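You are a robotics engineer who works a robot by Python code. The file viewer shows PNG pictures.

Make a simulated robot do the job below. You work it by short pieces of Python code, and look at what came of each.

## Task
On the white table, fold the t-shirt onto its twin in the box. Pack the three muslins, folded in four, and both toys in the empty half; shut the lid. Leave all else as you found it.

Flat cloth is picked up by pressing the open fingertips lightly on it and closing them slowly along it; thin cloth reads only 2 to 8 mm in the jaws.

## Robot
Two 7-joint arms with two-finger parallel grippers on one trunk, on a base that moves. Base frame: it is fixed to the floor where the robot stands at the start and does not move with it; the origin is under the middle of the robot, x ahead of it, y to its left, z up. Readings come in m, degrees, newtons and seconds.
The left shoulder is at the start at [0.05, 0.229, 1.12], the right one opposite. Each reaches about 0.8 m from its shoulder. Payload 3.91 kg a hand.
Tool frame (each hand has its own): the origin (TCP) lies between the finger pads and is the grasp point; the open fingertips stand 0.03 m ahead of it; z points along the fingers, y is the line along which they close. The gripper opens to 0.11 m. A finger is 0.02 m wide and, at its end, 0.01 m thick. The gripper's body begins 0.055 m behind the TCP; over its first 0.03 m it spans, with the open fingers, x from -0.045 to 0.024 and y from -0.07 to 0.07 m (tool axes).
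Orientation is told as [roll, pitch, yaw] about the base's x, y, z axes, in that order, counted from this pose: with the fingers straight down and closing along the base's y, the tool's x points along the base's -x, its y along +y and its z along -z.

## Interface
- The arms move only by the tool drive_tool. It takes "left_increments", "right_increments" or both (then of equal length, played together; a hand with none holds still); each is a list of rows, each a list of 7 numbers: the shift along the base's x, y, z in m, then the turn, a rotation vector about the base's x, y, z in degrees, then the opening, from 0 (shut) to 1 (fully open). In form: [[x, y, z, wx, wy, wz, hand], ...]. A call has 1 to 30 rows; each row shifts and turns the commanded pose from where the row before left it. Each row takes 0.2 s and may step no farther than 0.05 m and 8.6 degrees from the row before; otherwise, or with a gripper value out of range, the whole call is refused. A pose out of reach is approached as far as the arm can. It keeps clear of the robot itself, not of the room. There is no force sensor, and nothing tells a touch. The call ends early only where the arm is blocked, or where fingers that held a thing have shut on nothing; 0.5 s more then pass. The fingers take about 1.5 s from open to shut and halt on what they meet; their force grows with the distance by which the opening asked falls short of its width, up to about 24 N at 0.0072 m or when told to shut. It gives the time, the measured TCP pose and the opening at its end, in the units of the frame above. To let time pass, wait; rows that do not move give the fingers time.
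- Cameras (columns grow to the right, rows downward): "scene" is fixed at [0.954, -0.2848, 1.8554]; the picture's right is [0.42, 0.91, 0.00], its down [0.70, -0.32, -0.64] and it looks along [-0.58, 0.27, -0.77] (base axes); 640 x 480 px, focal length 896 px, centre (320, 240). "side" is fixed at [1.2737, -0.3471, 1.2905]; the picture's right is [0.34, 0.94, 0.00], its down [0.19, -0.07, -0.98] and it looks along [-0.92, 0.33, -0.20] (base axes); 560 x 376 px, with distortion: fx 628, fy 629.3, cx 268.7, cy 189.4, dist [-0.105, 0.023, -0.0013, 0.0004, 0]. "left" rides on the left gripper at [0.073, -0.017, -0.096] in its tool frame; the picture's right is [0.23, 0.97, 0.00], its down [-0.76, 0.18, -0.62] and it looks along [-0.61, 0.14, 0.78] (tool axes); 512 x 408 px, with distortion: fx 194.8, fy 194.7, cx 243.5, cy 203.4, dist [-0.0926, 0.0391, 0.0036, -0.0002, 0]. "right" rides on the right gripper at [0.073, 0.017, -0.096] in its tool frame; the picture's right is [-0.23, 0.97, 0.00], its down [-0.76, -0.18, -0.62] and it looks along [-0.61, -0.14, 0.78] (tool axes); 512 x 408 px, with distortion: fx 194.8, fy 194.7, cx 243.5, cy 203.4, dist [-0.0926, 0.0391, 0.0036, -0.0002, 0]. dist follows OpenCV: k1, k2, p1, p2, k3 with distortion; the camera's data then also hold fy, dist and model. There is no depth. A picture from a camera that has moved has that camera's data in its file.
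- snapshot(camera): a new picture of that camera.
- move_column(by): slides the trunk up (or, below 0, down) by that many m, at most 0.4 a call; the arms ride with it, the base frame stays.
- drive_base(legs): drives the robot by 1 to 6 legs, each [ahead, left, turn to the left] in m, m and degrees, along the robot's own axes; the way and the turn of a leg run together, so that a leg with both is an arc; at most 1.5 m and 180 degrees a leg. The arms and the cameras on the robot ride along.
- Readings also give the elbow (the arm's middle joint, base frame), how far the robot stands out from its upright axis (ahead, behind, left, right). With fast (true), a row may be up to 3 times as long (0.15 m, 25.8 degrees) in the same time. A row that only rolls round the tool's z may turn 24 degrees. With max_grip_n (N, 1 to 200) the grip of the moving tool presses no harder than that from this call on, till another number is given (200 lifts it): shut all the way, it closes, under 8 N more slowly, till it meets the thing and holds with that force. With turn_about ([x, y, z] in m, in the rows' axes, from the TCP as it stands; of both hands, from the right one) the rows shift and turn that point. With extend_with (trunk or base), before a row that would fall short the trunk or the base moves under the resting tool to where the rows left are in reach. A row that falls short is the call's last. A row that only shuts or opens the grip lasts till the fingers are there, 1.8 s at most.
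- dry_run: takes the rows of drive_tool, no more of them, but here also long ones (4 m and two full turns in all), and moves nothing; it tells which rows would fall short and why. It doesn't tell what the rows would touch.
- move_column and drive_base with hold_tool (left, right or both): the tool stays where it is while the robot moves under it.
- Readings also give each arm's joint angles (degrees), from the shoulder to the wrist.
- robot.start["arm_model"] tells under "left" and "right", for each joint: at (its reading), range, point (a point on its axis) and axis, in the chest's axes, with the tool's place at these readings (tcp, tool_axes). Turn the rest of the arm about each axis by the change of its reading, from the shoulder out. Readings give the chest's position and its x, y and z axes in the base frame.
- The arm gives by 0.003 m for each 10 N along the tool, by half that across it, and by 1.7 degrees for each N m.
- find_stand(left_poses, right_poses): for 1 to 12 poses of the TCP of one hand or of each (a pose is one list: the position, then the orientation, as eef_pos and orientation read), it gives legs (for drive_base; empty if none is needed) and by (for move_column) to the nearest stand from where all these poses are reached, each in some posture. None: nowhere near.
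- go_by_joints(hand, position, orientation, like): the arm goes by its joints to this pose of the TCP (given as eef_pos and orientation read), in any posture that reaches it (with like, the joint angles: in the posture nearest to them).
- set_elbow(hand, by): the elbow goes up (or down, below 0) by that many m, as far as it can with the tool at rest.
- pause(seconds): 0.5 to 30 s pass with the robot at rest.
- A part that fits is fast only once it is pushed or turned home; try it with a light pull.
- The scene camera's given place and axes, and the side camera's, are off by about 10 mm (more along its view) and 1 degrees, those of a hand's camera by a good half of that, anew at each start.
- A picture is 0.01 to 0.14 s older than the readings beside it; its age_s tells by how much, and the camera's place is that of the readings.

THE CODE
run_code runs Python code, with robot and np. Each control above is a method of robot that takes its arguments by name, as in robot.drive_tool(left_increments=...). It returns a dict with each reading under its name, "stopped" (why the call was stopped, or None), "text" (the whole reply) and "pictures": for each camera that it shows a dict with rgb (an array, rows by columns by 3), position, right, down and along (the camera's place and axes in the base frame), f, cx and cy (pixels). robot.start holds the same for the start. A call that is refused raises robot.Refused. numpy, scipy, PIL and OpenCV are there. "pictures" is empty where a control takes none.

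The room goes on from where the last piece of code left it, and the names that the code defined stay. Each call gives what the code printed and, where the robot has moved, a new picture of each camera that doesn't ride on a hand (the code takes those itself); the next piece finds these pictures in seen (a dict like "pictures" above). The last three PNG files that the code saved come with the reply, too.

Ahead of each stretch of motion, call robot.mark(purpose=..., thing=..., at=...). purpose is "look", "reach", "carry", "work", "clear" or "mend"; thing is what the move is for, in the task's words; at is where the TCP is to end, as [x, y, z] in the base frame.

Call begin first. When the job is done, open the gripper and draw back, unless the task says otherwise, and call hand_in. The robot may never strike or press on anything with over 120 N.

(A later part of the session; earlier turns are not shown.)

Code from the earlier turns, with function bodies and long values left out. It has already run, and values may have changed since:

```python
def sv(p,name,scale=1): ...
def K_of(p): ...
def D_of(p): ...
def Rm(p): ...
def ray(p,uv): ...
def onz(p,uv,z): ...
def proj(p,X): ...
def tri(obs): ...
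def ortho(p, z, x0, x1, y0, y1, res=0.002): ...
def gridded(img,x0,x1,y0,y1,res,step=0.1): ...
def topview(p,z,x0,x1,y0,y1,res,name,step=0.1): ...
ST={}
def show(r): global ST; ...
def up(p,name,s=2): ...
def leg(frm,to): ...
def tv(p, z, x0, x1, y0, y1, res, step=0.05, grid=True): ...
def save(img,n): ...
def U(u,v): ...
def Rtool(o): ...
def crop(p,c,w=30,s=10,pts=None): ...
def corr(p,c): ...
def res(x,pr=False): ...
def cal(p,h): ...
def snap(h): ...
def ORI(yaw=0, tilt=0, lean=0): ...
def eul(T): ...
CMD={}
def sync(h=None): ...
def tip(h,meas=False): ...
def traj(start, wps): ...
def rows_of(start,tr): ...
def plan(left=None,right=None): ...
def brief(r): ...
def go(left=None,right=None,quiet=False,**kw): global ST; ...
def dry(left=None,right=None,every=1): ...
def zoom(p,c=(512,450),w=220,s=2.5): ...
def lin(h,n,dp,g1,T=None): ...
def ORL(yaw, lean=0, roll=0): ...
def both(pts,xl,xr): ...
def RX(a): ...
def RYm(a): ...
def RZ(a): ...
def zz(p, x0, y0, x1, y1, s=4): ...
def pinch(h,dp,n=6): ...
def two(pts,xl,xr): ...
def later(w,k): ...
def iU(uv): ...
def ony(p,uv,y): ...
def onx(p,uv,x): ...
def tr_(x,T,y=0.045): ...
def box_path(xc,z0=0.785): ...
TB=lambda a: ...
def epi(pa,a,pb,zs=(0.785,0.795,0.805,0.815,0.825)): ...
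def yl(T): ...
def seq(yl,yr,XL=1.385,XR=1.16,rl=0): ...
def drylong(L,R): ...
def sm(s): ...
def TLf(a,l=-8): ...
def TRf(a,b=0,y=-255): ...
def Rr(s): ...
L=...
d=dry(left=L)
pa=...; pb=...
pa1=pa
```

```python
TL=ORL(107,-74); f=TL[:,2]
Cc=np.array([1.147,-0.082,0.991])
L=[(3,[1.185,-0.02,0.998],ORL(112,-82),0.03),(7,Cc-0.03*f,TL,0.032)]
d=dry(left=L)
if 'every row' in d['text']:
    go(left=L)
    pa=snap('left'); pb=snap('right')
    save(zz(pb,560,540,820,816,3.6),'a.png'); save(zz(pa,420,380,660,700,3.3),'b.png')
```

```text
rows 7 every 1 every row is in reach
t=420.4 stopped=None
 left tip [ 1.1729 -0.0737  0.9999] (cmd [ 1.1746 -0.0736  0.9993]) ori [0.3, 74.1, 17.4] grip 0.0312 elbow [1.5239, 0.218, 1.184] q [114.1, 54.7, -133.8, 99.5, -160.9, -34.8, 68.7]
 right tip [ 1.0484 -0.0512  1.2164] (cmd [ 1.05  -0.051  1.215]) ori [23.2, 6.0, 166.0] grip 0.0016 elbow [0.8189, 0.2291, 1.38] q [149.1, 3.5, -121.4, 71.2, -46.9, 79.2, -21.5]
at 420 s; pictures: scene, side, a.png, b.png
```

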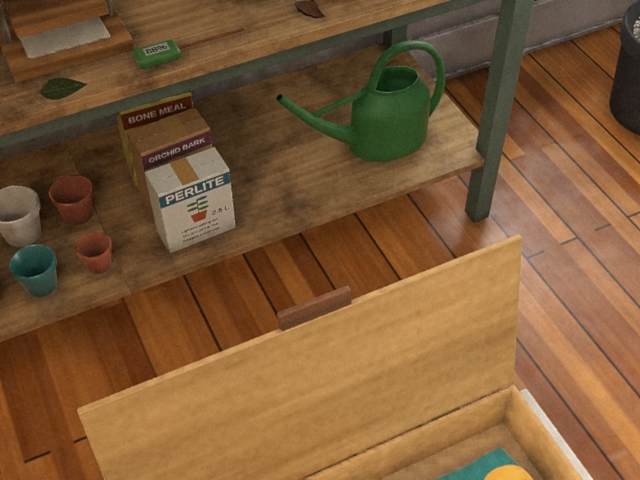

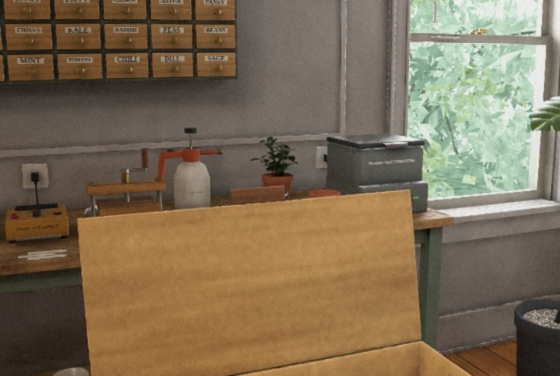

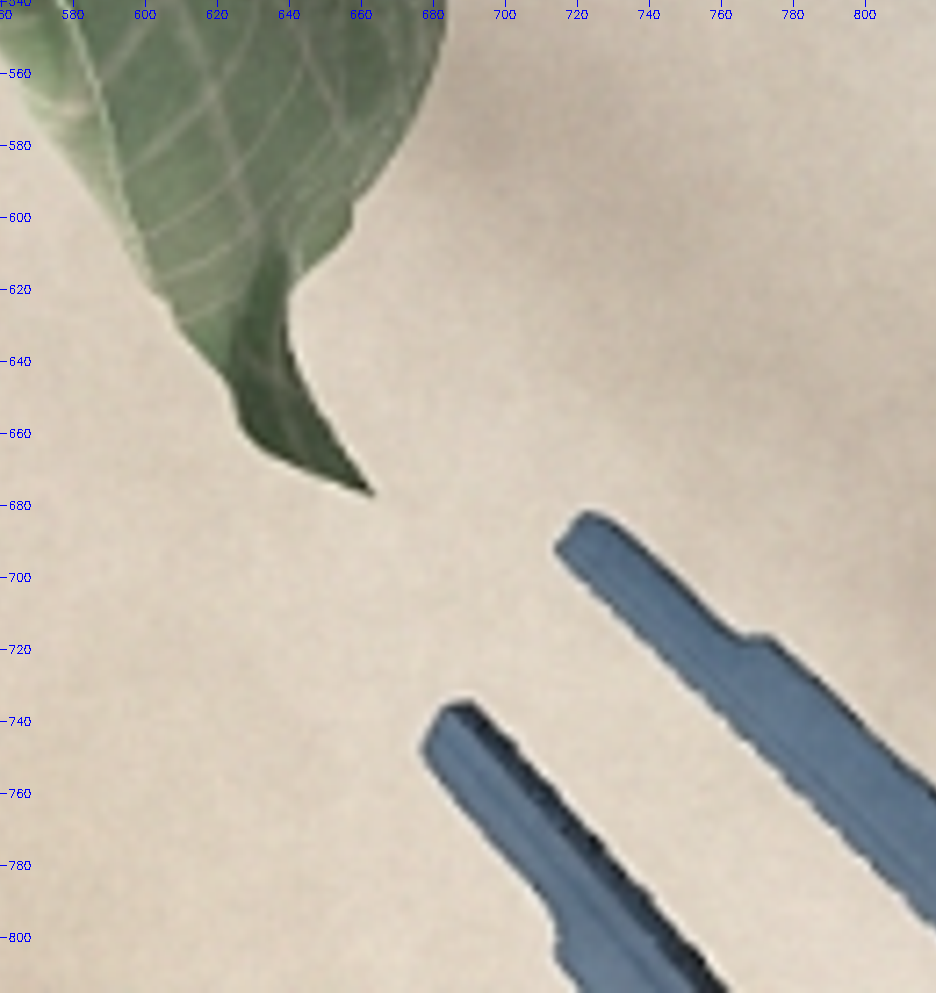

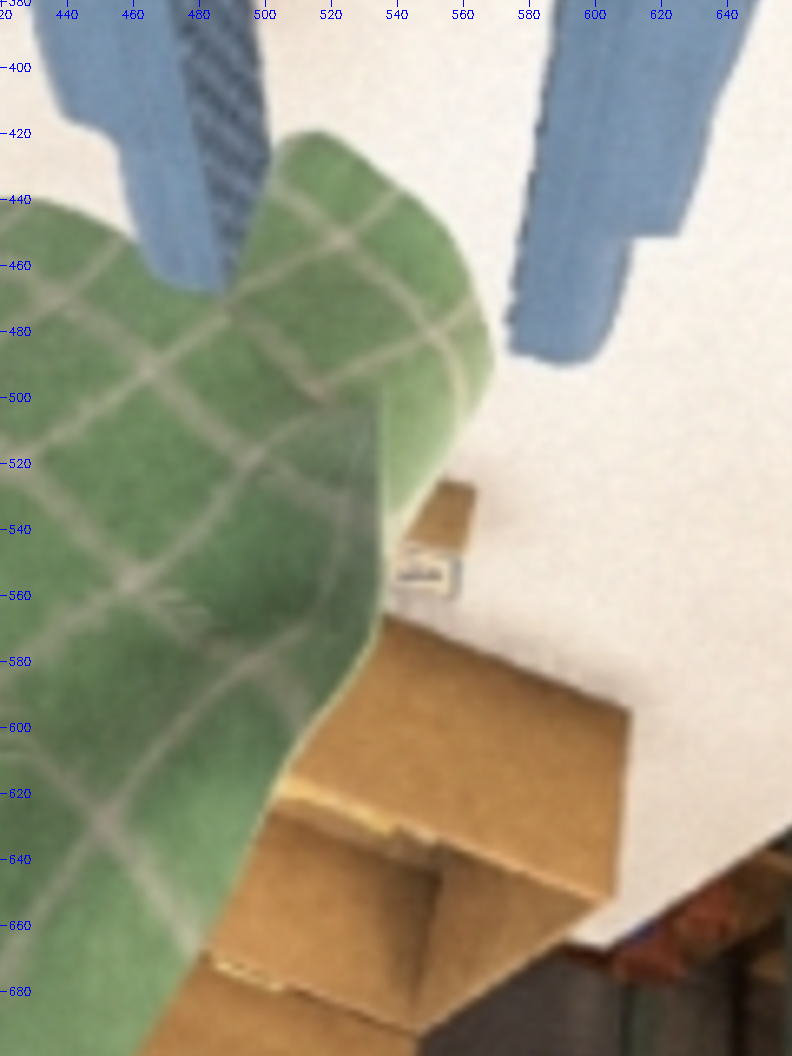

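```python
t0=tip('left',True); Tm=Rtool(ST['left_orientation'])
for nm,a,b,c in [('tip',(709,537),(535,498),(664,677)),('hem',(702,590),(535,560),(629,661)),('hem stripe',(703,578),(535,548),None)]:
    P,e=tri([(pa1,U(*a)),(pa,U(*b))]); print(nm,P.round(4),e,'tool',(Tm.T@(P-t0)).round(4))
    if c: 
        P,e=tri([(pb,U(*c)),(pa,U(*b))]); print('   LR',P.round(4),e,'tool',(Tm.T@(P-t0)).round(4))
for a,b in [((714,692),(489,468)),((685,737),(574,487))]:
    P,e=tri([(pb,U(*a)),(pa,U(*b))]); print('finger',e,(Tm.T@(P-t0)).round(4))
```

```text
tip [ 1.1406 -0.0827  0.9884] [0.6, 0.6] tool [-0.0018  0.0009  0.0354]
   LR [ 1.1461 -0.0849  0.9945] [2.3, 3.8] tool [ 0.0027 -0.0028  0.0293]
hem [ 1.1237 -0.094   1.0066] [1.5, 1.6] tool [ 0.021  -0.0049  0.0492]
   LR [ 1.1242 -0.0975  1.0092] [2.8, 4.6] tool [ 0.0237 -0.0084  0.0489]
hem stripe [ 1.1262 -0.092   1.0023] [1.7, 1.8] tool [ 0.016  -0.0038  0.0474]
finger [1.7, 3.1] [ 0.0091  0.0143 -0.0017]
finger [2.5, 4.6] [ 0.0104 -0.0191 -0.0026]
at 420 s; pictures: none, as the robot has not moved
```

```python
p0=tip('left'); T=CMD['left'][1]
p1=p0+T@np.array([0.003,-0.001,0.051])
L=[(4,p1,None,0.026),(7,p1+T[:,2]*0.0005,None,0),(8,p1+T[:,2]*0.001,None,0)]
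go(left=L)
pa=snap('left'); pb=snap('right')
save(zz(pb,560,540,820,816,3.6),'a.png'); save(zz(pa,420,380,660,700,3.3),'b.png')
print(np.linalg.norm(tip('left')-tip('right')))
```

```text
t=422.9 stopped=None
 left tip [ 1.1245 -0.0899  0.9888] (cmd [ 1.1263 -0.0894  0.9878]) ori [0.1, 74.0, 17.0] grip 0.0016 elbow [1.4971, 0.184, 1.177] q [108.4, 47.4, -128.8, 97.0, -156.4, -29.8, 65.7]
 right tip [ 1.0483 -0.0512  1.2164] (cmd [ 1.05  -0.051  1.215]) ori [23.2, 6.0, 166.0] grip 0.0016 elbow [0.8189, 0.2291, 1.38] q [149.1, 3.5, -121.4, 71.2, -46.9, 79.2, -21.5]
0.24269792668810097
at 423 s; pictures: scene, side, a.png, b.png
```

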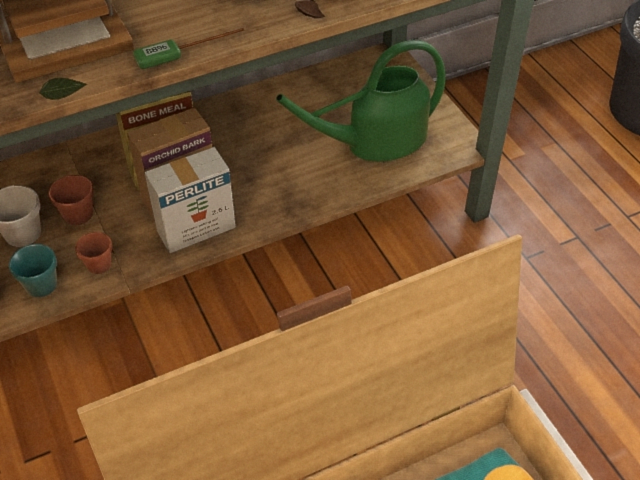

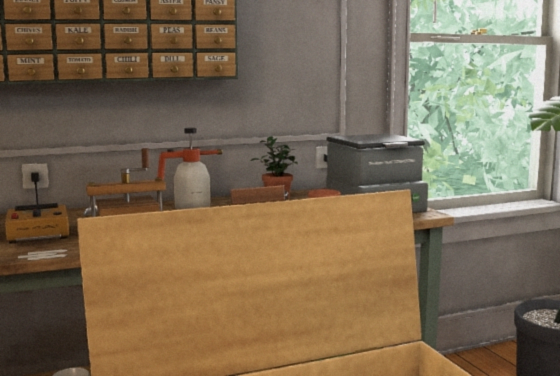

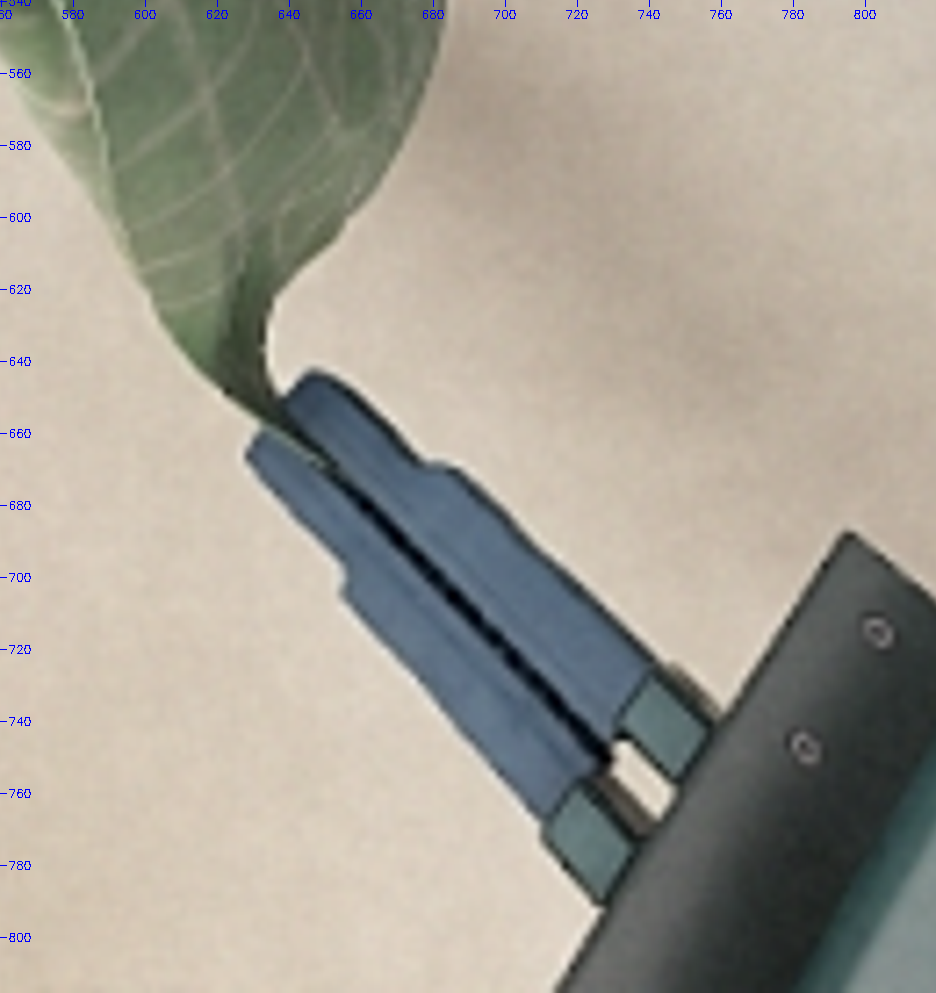

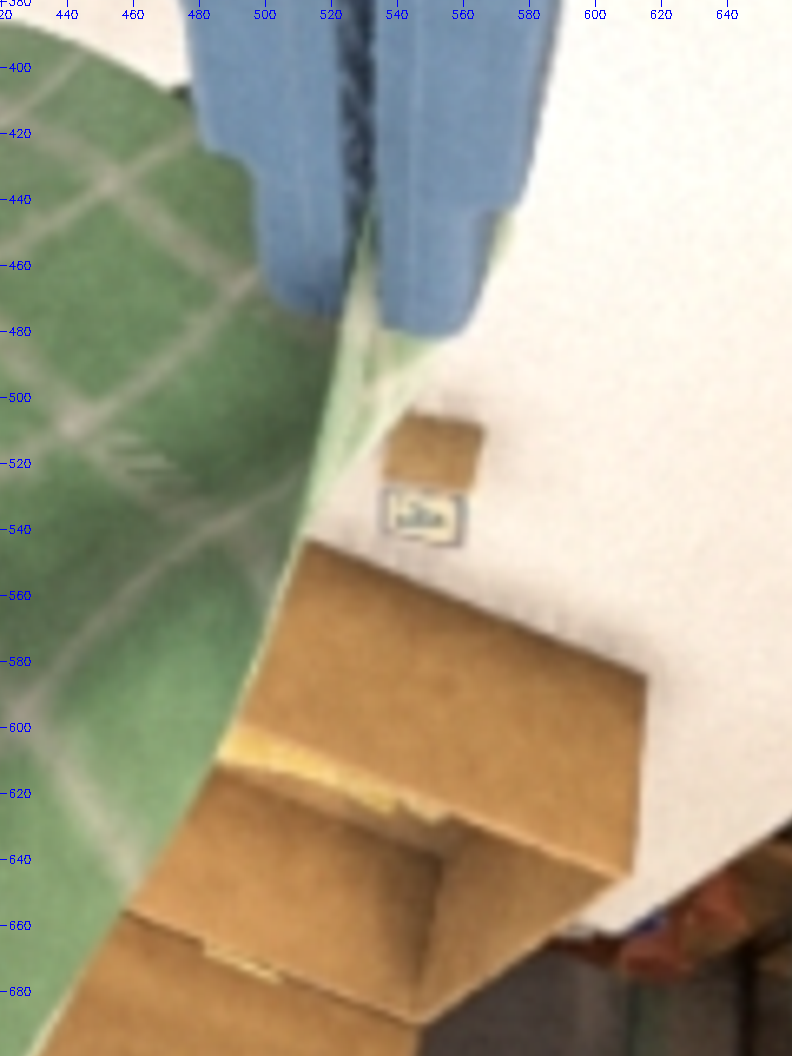

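```python
pR0=tip('right'); pL0=tip('left'); rel0=pL0-pR0; N=22
L=[];Rw=[]
ph0=np.arccos(-rel0[2]/np.linalg.norm(rel0)); az0=np.arctan2(rel0[1],rel0[0])
for i in range(2,N+1,2):
    s=i/N
    ph=ph0+(np.pi/2-ph0)*sm(s); az=az0*(1-sm(min(1,s*2.2)))+np.radians(14)*np.sin(np.pi*s)
    pR=np.array([1.05+(1.150-1.05)*sm(s),-0.051+(0.12+0.051)*sm(s),1.215-0.125*sm(s)**1.7])
    Lg=0.24-0.016*np.sin(np.pi*s)
    rel=Lg*np.array([np.sin(ph)*np.cos(az),np.sin(ph)*np.sin(az),-np.cos(ph)])
    Rw.append((i,pR,RX(-24*(1-s))@ORL(-105+15*s,-20*s),0))
    L.append((i,pR+rel,ORL(np.interp(s,[0,0.3,0.55,1],[107,126,118,90]),np.interp(s,[0,0.3,1],[-74,-74,-20])),0))
d=dry(left=L,right=Rw)
def TLg(a): return RX(a)@ORL(90,-20)
def TRg(a): return RX(a)@ORL(-90,-20)
XL,XR=1.394,1.151
P=[(0.145,1.065,0),(0.145,1.03,0),(0.095,0.985,0),(0.0,0.90,-3),(-0.11,0.83,-6),(-0.062,0.873,-12),(0.0,0.89,-18),(0.06,0.855,-24),(0.11,0.797,-28),(0.13,0.83,-12)]
LL=[(p,T) for _,p,T,_ in L]+[([XL,y,z],TLg(a)) for y,z,a in P]
RR=[(p,T) for _,p,T,_ in Rw]+[([XR,y,z],TRg(a)) for y,z,a in P]
r=drylong(LL,RR)
```

```text
rows 22 every 1 left hand would fall short: row 7, 8, 9, 10, 11, 12, 13, 14, 15, 16, 17, 18, 19, 20, 21, 22 (row 7: joint 3, 5 at its end (1 is at the shoulder); short by 0.018 m and 2.0 degrees; another posture of the arm reaches the last pose; with extend_with the robot looks for a place from which the rows are in reach)
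left hand would fall short: row 4, 5, 6, 7, 8, 9, 10, 11, 12, 13, 14, 15, 16, 17, 18, 19, 20, 21 (row 4: joint 3, 5 at its end (1 is at the shoulder); short by 0.047 m and 4.0 degrees; another posture of the arm reaches the last pose; with extend_with the robot looks for a place from which the rows are in reach)
at 423 s; pictures: scene, side
```

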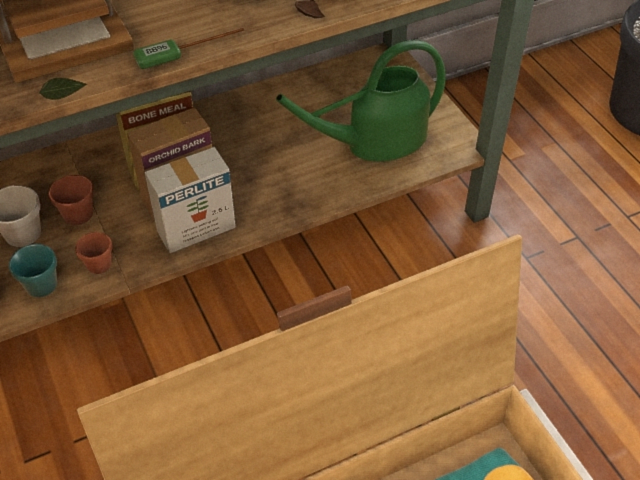

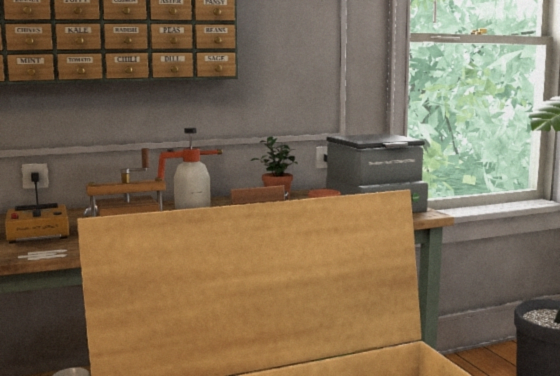

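```python
def spread(ys,ls,N=24,azb=14):
    L=[];Rw=[]
    for i in range(1,N+1):
        s=i/N
        ph=ph0+(np.pi/2-ph0)*sm(s); az=az0*(1-sm(min(1,s*2.2)))+np.radians(azb)*np.sin(np.pi*s)
        pR=np.array([1.05+(1.150-1.05)*sm(s),-0.051+(0.12+0.051)*sm(s),1.215-0.125*sm(s)**1.7])
        Lg=0.24-0.016*np.sin(np.pi*s)
        rel=Lg*np.array([np.sin(ph)*np.cos(az),np.sin(ph)*np.sin(az),-np.cos(ph)])
        Rw.append((i,pR,RX(-24*(1-s))@ORL(-105+15*s,-20*s),0))
        L.append((i,pR+rel,ORL(np.interp(s,*ys),np.interp(s,*ls)),0))
    return L,Rw
import io,contextlib
good=[]
for ys in [([0,0.3,0.6,1],[107,122,115,90]),([0,0.3,0.6,1],[107,132,125,90]),([0,0.3,0.6,1],[107,142,130,90]),([0,1],[107,90])]:
    for ls in [([0,0.25,0.4,1],[-74,-90,-88,-20]),([0,0.25,0.5,1],[-74,-84,-84,-20])]:
        L,Rw=spread(ys,ls)
        with contextlib.redirect_stdout(io.StringIO()): d=dry(left=L,right=Rw)
        ok='every row' in d['text']; print(ys[1],ls,d['text'][:110])
        if ok: good.append((ys,ls))
```

```text
[107, 122, 115, 90] ([0, 0.25, 0.4, 1], [-74, -90, -88, -20]) left hand would fall short: row 10, 19, 20, 21, 22, 23, 24 (row 10: joint 5 at its end (1 is at the shoulder);
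[107, 122, 115, 90] ([0, 0.25, 0.5, 1], [-74, -84, -84, -20]) left hand would fall short: row 9, 10, 11, 12, 13, 14, 15, 16, 17, 18, 19, 20, 21, 22, 23, 24 (row 9: joint 3,
[107, 132, 125, 90] ([0, 0.25, 0.4, 1], [-74, -90, -88, -20]) left hand would fall short: row 18, 19, 20, 21, 22, 23, 24 (row 18: joint 2, 5 at its end (1 is at the shoulde
[107, 132, 125, 90] ([0, 0.25, 0.5, 1], [-74, -84, -84, -20]) left hand would fall short: row 19, 20, 21, 22, 23, 24 (row 19: joint 2, 5 at its end (1 is at the shoulder); 
[107, 142, 130, 90] ([0, 0.25, 0.4, 1], [-74, -90, -88, -20]) left hand would fall short: row 18, 19, 20, 21, 22, 23, 24 (row 18: joint 2, 5 at its end (1 is at the shoulde
[107, 142, 130, 90] ([0, 0.25, 0.5, 1], [-74, -84, -84, -20]) left hand would fall short: row 11 (row 11: joint 1, 4 at its end (1 is at the shoulder); short by 0.023 m and
[107, 90] ([0, 0.25, 0.4, 1], [-74, -90, -88, -20]) left hand would fall short: row 10, 11, 12, 13, 14, 15, 16, 17, 18, 19, 20, 21, 22, 23, 24 (row 10: joint 3, 5
[107, 90] ([0, 0.25, 0.5, 1], [-74, -84, -84, -20]) left hand would fall short: row 9, 10, 11, 12, 13, 14, 15, 16, 17, 18, 19, 20, 21, 22, 23, 24 (row 9: joint 3,
at 423 s; pictures: scene, side
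```

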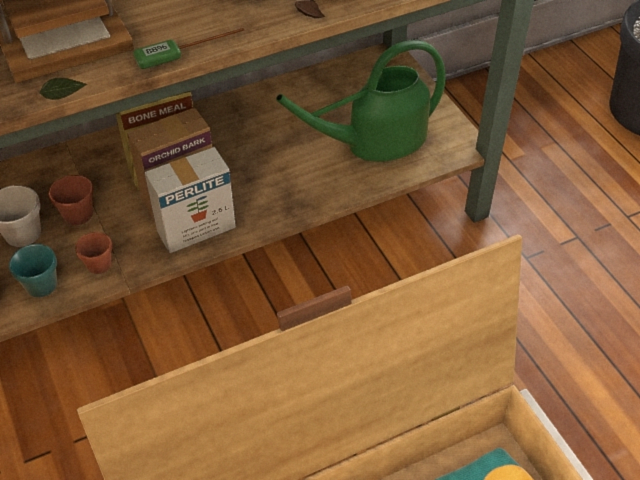

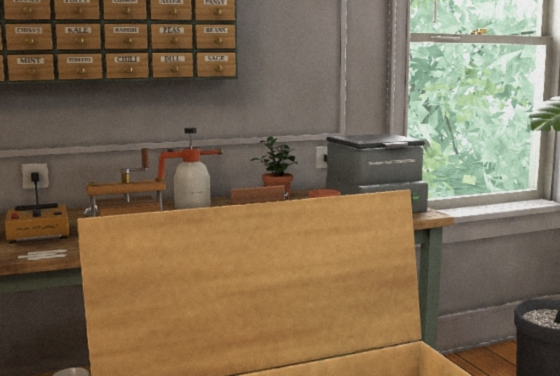

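```python
def spread2(y1,y2,l1,l2,d1):
    N=26
    Lp=[(4,[1.135,-0.05,1.0],ORL((107+y1)/2+2,l1),0),(7,[1.135,d1,1.02],ORL(y1,l1+2),0),(11,[1.20,0.02,1.035],ORL(y2,l2),0),(17,[1.30,0.075,1.07],ORL((y2+90)/2+4,(l2-20)/2),0),(23,[1.39,0.12,1.09],ORL(90,-20),0)]
    Rp=[(7,[1.055,-0.04,1.213],RX(-22)@ORL(-103,-2),0),(11,[1.07,-0.005,1.205],RX(-17)@ORL(-100,-6),0),(17,[1.10,0.06,1.16],RX(-8)@ORL(-95,-14),0),(23,[1.15,0.12,1.09],ORL(-90,-20),0)]
    return Lp,Rp
good=[]
for y1,y2,l1,l2,d1 in [(122,130,-82,-55,-0.015),(128,135,-82,-55,-0.015),(128,135,-86,-60,-0.015),(134,138,-82,-55,-0.025),(122,124,-86,-58,-0.005)]:
    L,Rw=spread2(y1,y2,l1,l2,d1)
    with contextlib.redirect_stdout(io.StringIO()): d=dry(left=L,right=Rw)
    tr,rows=plan(L,Rw)
    dist=[np.linalg.norm((a[0]+0.03*a[1][:,2])-(b[0]+0.03*b[1][:,2])) for a,b in zip(tr['left'],tr['right'])]
    mr=np.linalg.norm(np.array(rows['left_increments'])[:,3:6],axis=1).max()
    print((y1,y2,l1,l2,d1),round(max(dist),3),round(min(dist),3),round(mr,1),d['text'][:130])
    if 'every row' in d['text']: good.append((y1,y2,l1,l2,d1))
```

```text
(122, 130, -82, -55, -0.015) 0.241 0.208 7.2 every row is in reach
(128, 135, -82, -55, -0.015) 0.241 0.208 6.9 every row is in reach
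(128, 135, -86, -60, -0.015) 0.241 0.208 6.6 every row is in reach
(134, 138, -82, -55, -0.025) 0.241 0.207 6.6 every row is in reach
(122, 124, -86, -58, -0.005) 0.241 0.209 7.1 every row is in reach
at 423 s; pictures: scene, side
```

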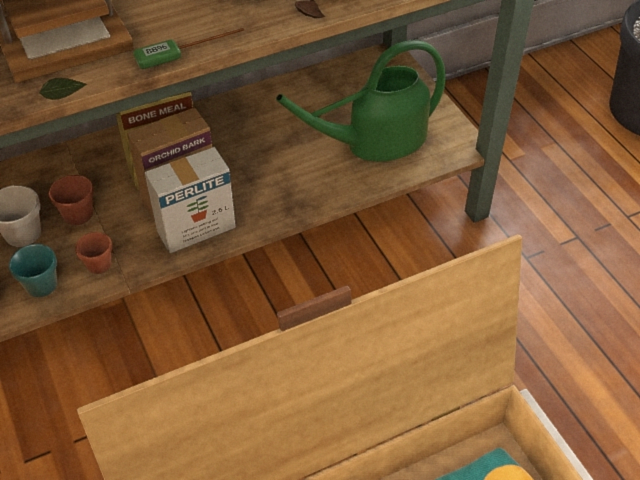

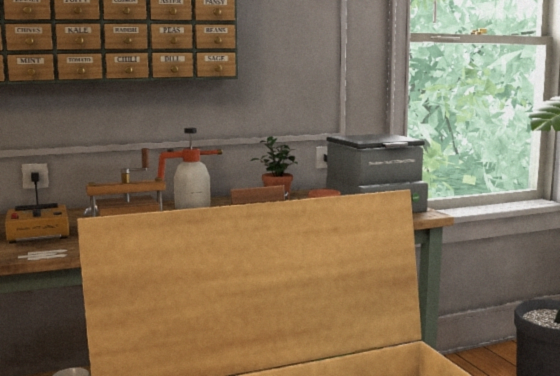

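```python
robot.mark(purpose='work',thing='green muslin',at=[1.40,0.12,1.12])
L,Rw=spread2(128,135,-84,-57,-0.015)
d=dry(left=L,right=Rw)
if 'every row' in d['text']:
    go(left=L,right=Rw)
    pa=snap('left'); pb=snap('right')
    up(pa,'l.png'); up(pb,'r.png')
    LL=[([XL,y,z],TLg(a)) for y,z,a in P]; RR=[([XR,y,z],TRg(a)) for y,z,a in P]
    r=drylong(LL,RR)
```

```text
rows 23 every 1 every row is in reach
t=428.1 stopped=None
 left tip [1.3882 0.12   1.091 ] (cmd [1.39 0.12 1.09]) ori [0.1, 20.2, 0.1] grip 0.0016 elbow [1.5839, 0.339, 1.13] q [87.5, 81.9, -52.0, 111.0, -57.9, 110.8, -48.6]
 right tip [1.1483 0.1203 1.0908] (cmd [1.15 0.12 1.09]) ori [0.0, 19.8, 179.8] grip 0.0016 elbow [0.789, 0.1979, 1.357] q [141.1, 9.4, -109.1, 102.1, -35.9, 56.6, -14.5]
every row is in reach
at 430 s; pictures: scene, side, l.png, r.png
```

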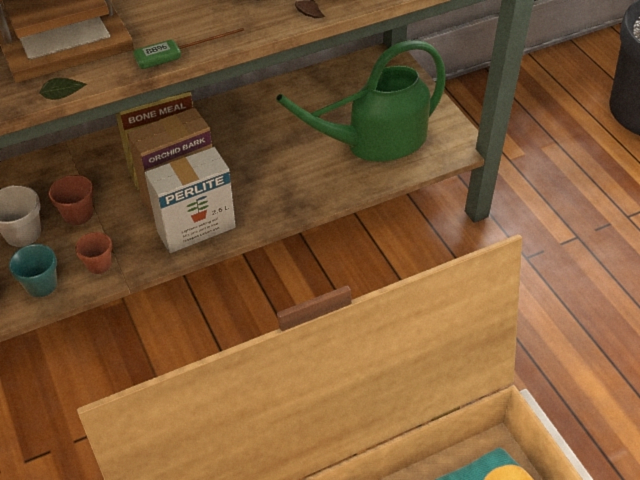

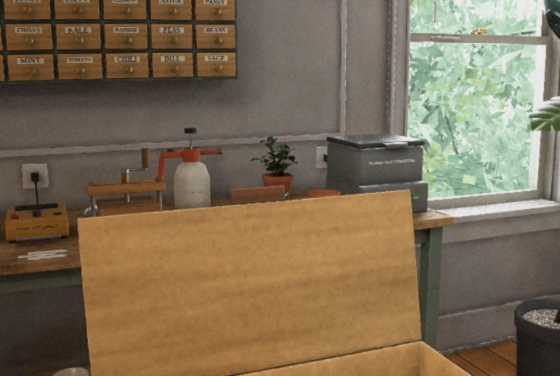

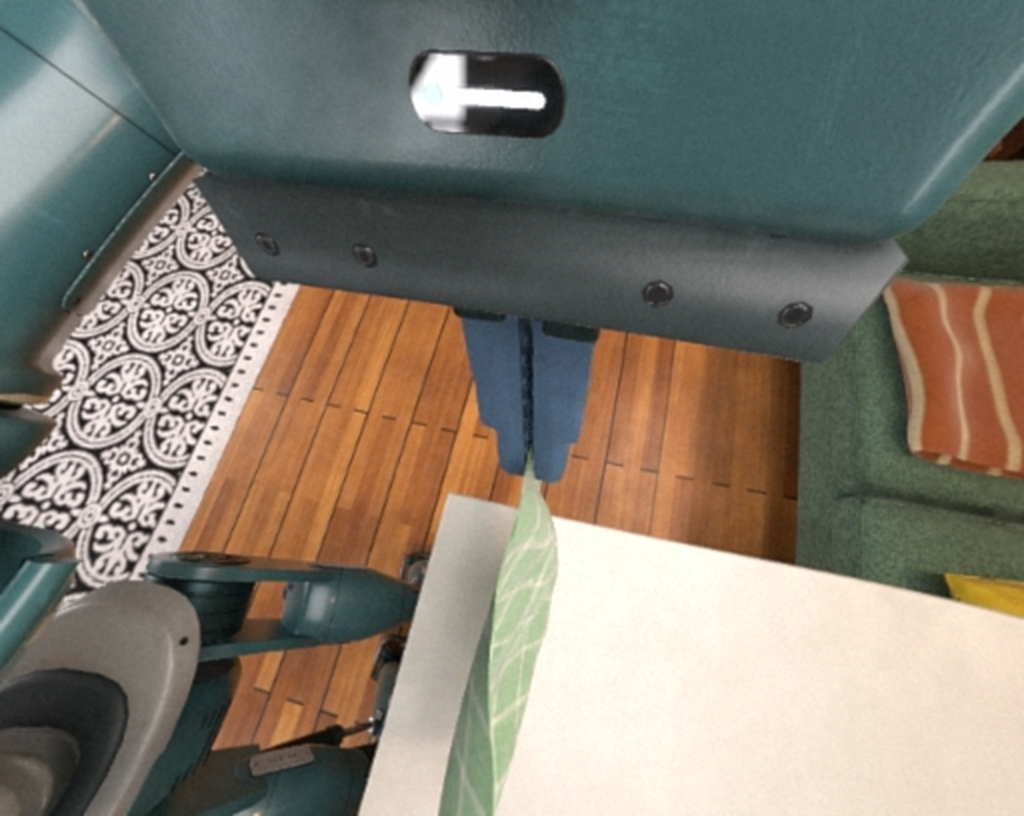

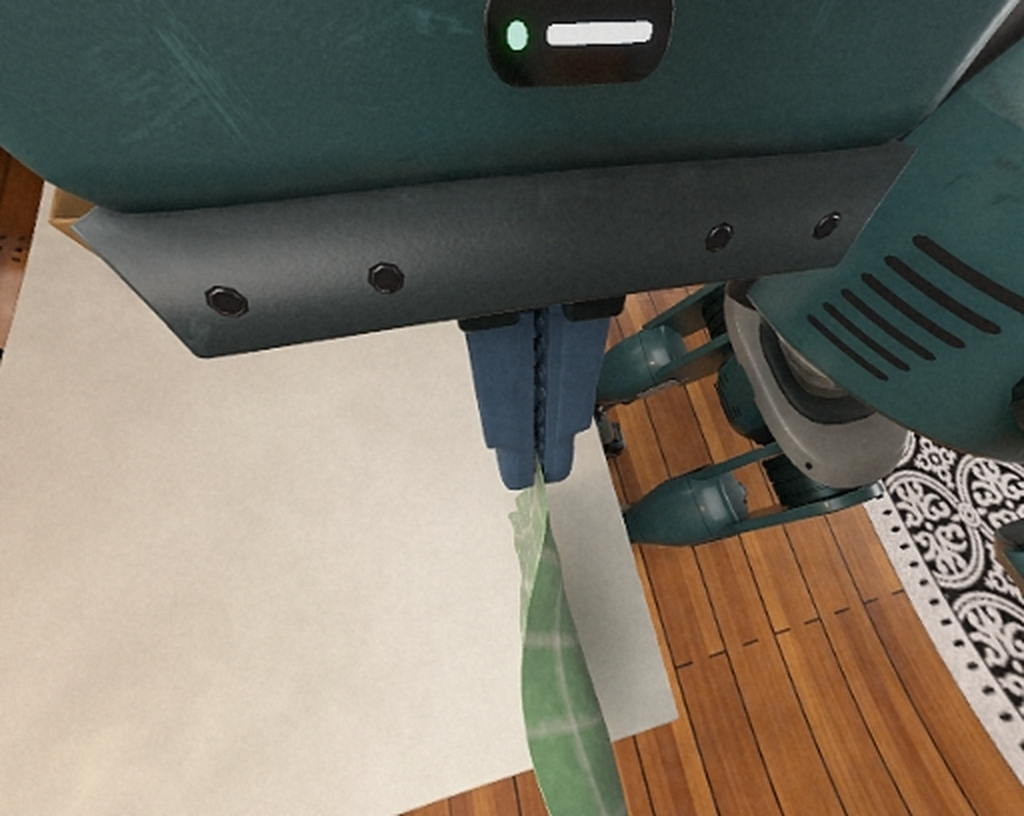

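```python
robot.mark(purpose='work',thing='green muslin',at=[1.405,-0.11,0.86])
XL,XR=1.397,1.150
pts=[(3,0.145,1.065,TLg(0),TRg(0),0),(5,0.145,1.036,TLg(0),TRg(0),0),(8,0.095,0.988,TLg(0),TRg(0),0),(12,0.0,0.903,TLg(-2),TRg(-2),0),(17,-0.108,0.832,TLg(-5),TRg(-5),0)]
L,Rw=two(pts,XL,XR)
d=dry(left=L,right=Rw)
if 'every row' in d['text']:
    go(left=L,right=Rw)
    pa=snap('left'); pb=snap('right')
    up(pb,'r.png'); save(tv(pa,0.779,1.08,1.46,-0.15,0.22,0.0005),'a.png'); save(tv(pb,0.779,1.08,1.46,-0.15,0.22,0.0005),'b.png')
```

```text
rows 17 every 1 every row is in reach
t=433.9 stopped=None
 left tip [ 1.3955 -0.1081  0.8312] (cmd [ 1.397 -0.108  0.83 ]) ori [-5.3, 20.1, -2.1] grip 0.0016 elbow [1.5141, 0.2059, 1.0541] q [69.2, 52.7, -70.4, 66.6, -83.4, 79.1, -81.4]
 right tip [ 1.1489 -0.1076  0.8352] (cmd [ 1.15  -0.108  0.834]) ori [5.3, 19.7, -178.2] grip 0.0016 elbow [0.864, 0.0919, 1.156] q [99.0, -4.9, -125.9, 57.4, -49.6, 47.3, -44.0]
at 434 s; pictures: scene, side, r.png, a.png, b.png
```

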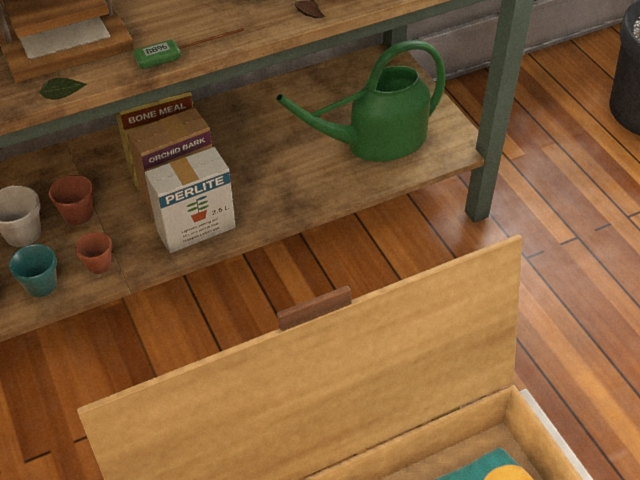

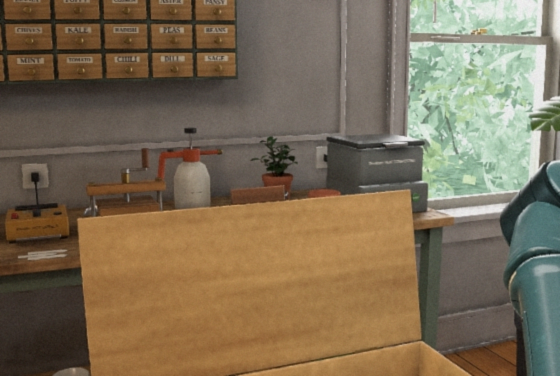

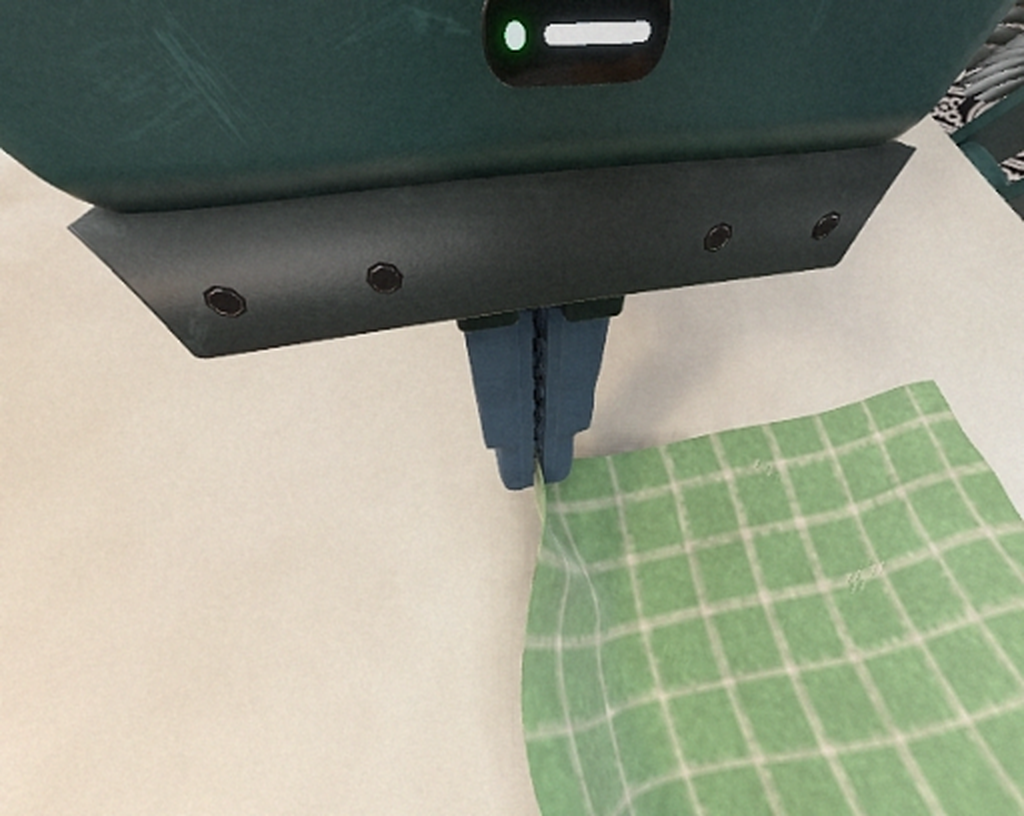

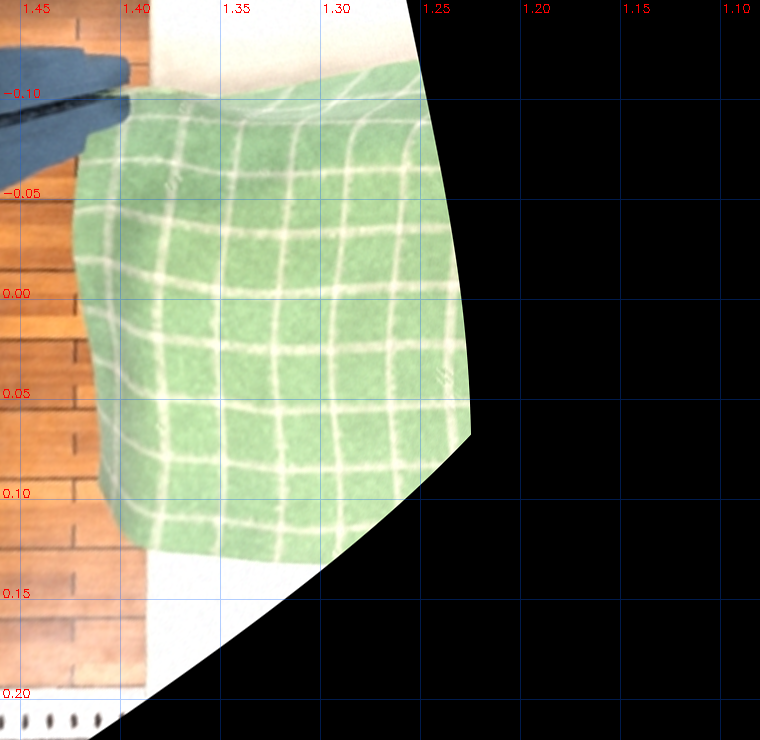

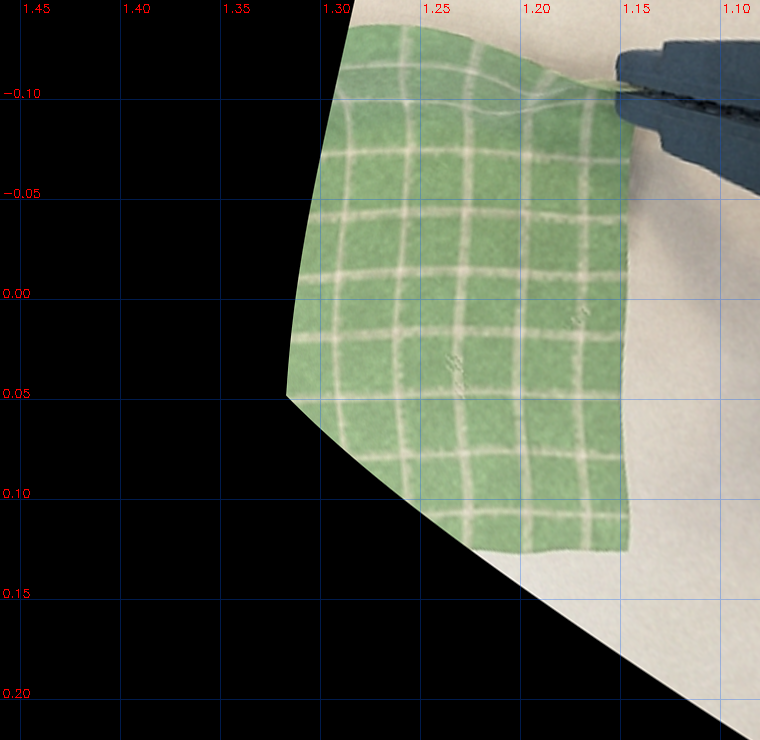

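```python
robot.mark(purpose='mend',thing='green muslin',at=[1.39,-0.10,0.865])
def two2(pts):
    return ([(t,[xl,y,z-0.002],TLg(a),0) for t,xl,xr,y,z,a in pts],[(t,[xr,y,z+0.002],TRg(a),0) for t,xl,xr,y,z,a in pts])
XL,XR=1.381,1.126
pts=[(4,1.393,1.143,0.0,0.915,-2),(8,1.383,1.130,0.11,1.02,0),(10,XL,XR,0.14,1.043,0),(13,XL,XR,0.095,0.99,0),(17,XL,XR,0.0,0.903,-2),(21,XL,XR,-0.095,0.842,-5)]
L,Rw=two2(pts)
d=dry(left=L,right=Rw)
if 'every row' in d['text']:
    go(left=L,right=Rw)
    pa=snap('left'); pb=snap('right')
    up(pa,'l.png'); save(tv(pa,0.779,1.08,1.46,-0.15,0.22,0.0005),'a.png'); save(tv(pb,0.779,1.08,1.46,-0.15,0.22,0.0005),'b.png')
```

```text
rows 21 every 1 every row is in reach
t=438.7 stopped=None
 left tip [ 1.3792 -0.095   0.8411] (cmd [ 1.381 -0.095  0.84 ]) ori [-5.3, 20.1, -2.0] grip 0.0016 elbow [1.5221, 0.215, 1.0568] q [69.0, 55.0, -70.2, 73.6, -83.7, 78.8, -76.5]
 right tip [ 1.1243 -0.0947  0.8446] (cmd [ 1.126 -0.095  0.844]) ori [5.3, 19.8, -178.2] grip 0.0016 elbow [0.8359, 0.092, 1.178] q [102.9, 0.3, -127.0, 67.0, -50.6, 44.4, -41.6]
at 439 s; pictures: scene, side, l.png, a.png, b.png
```

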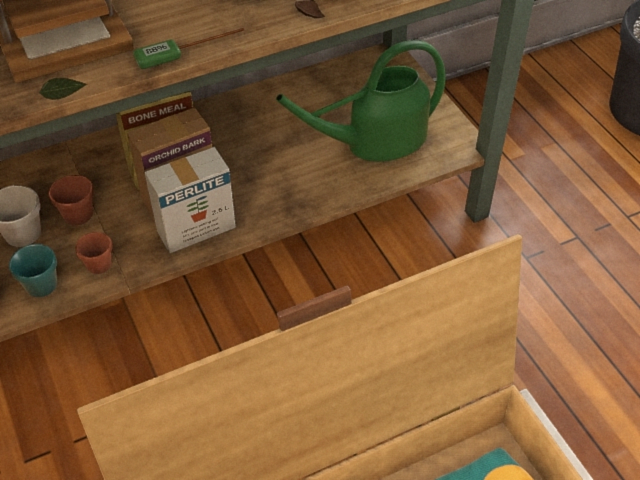

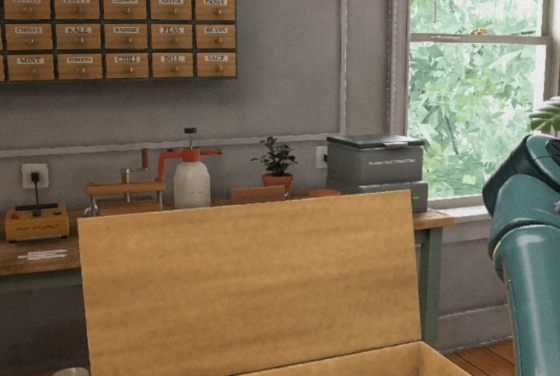

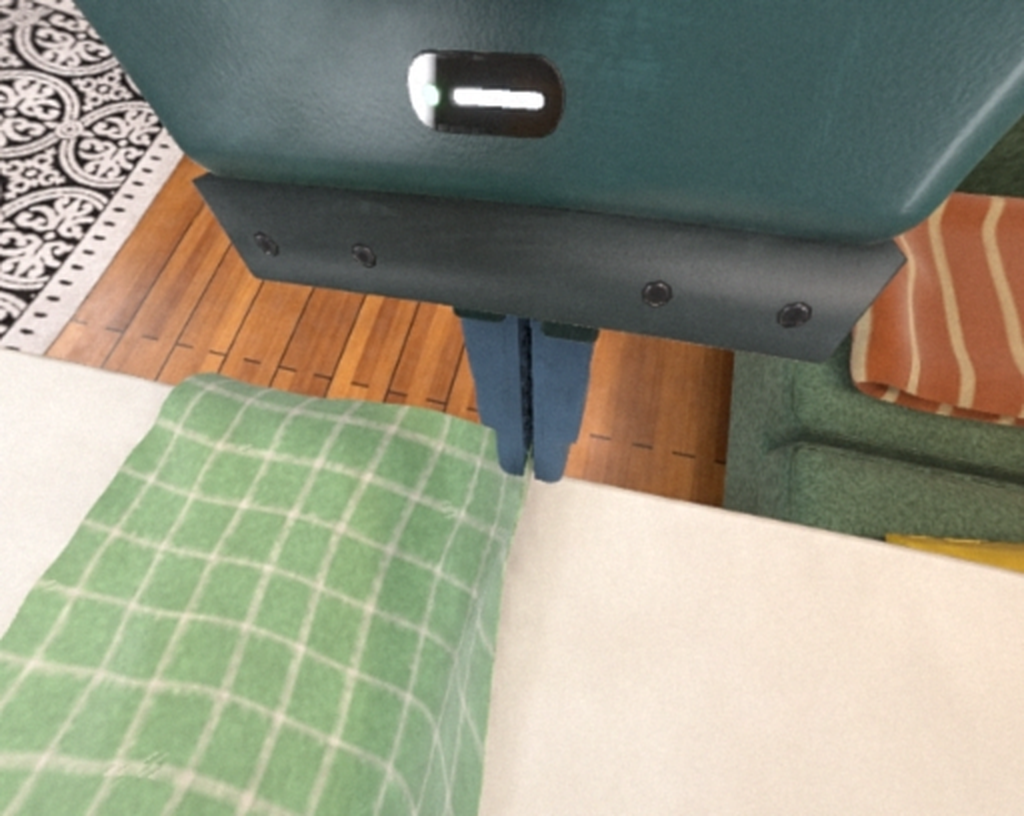

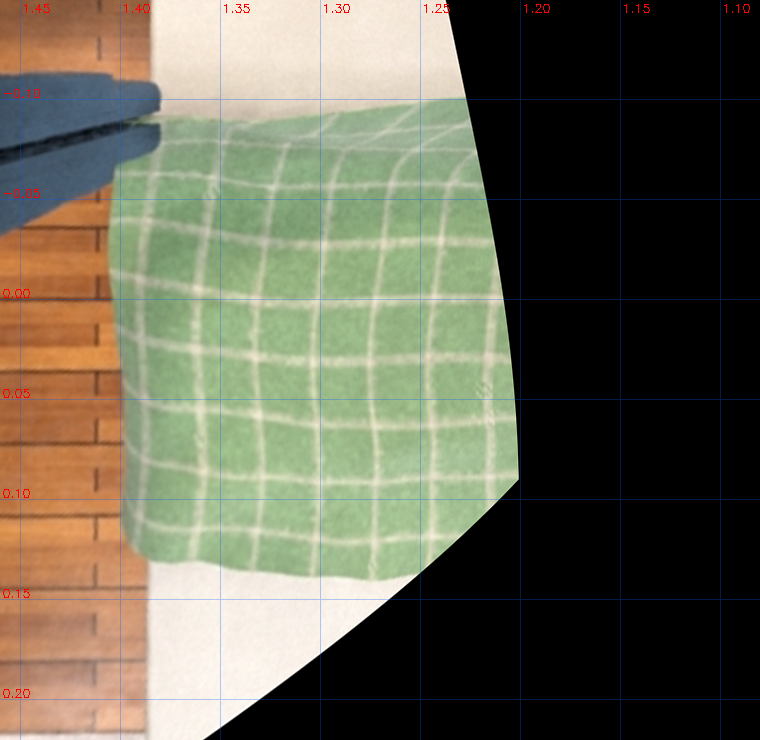

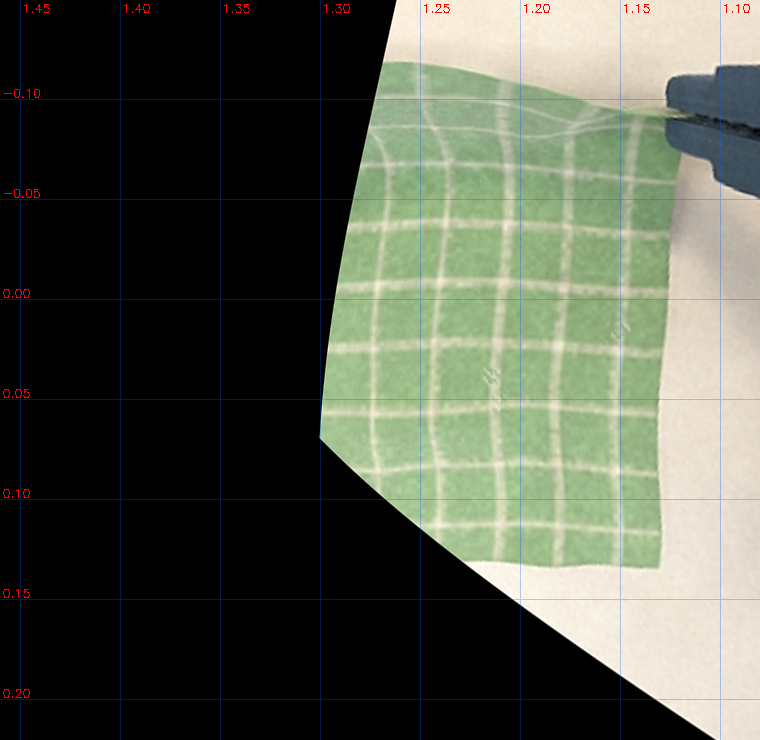

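```python
pl=snap('left'); pr=snap('right')
up(pl,'l.png'); up(pr,'r.png')
print(tip('left',True), tip('right',True))
print(CMD)
```

```text
[ 1.37924383 -0.09501116  0.84114762] [ 1.12430074 -0.09465191  0.84459425]
{'left': (array([ 1.3912606 , -0.09254301,  0.8680835 ]), array([[-9.39692621e-01,  1.90819582e-17, -3.42020143e-01],
       [ 2.98090196e-02,  9.96194698e-01, -8.18996083e-02],
       [ 3.40718653e-01, -8.71557427e-02, -9.36116807e-01]]), np.float64(0.0)), 'right': (array([ 1.1157394 , -0.09254301,  0.8720835 ]), array([[ 9.39692621e-01,  4.37150316e-16,  3.42020143e-01],
       [ 2.98090196e-02, -9.96194698e-01, -8.18996083e-02],
       [ 3.40718653e-01,  8.71557427e-02, -9.36116807e-01]]), np.float64(0.0))}
at 439 s; pictures: l.png, r.png
```

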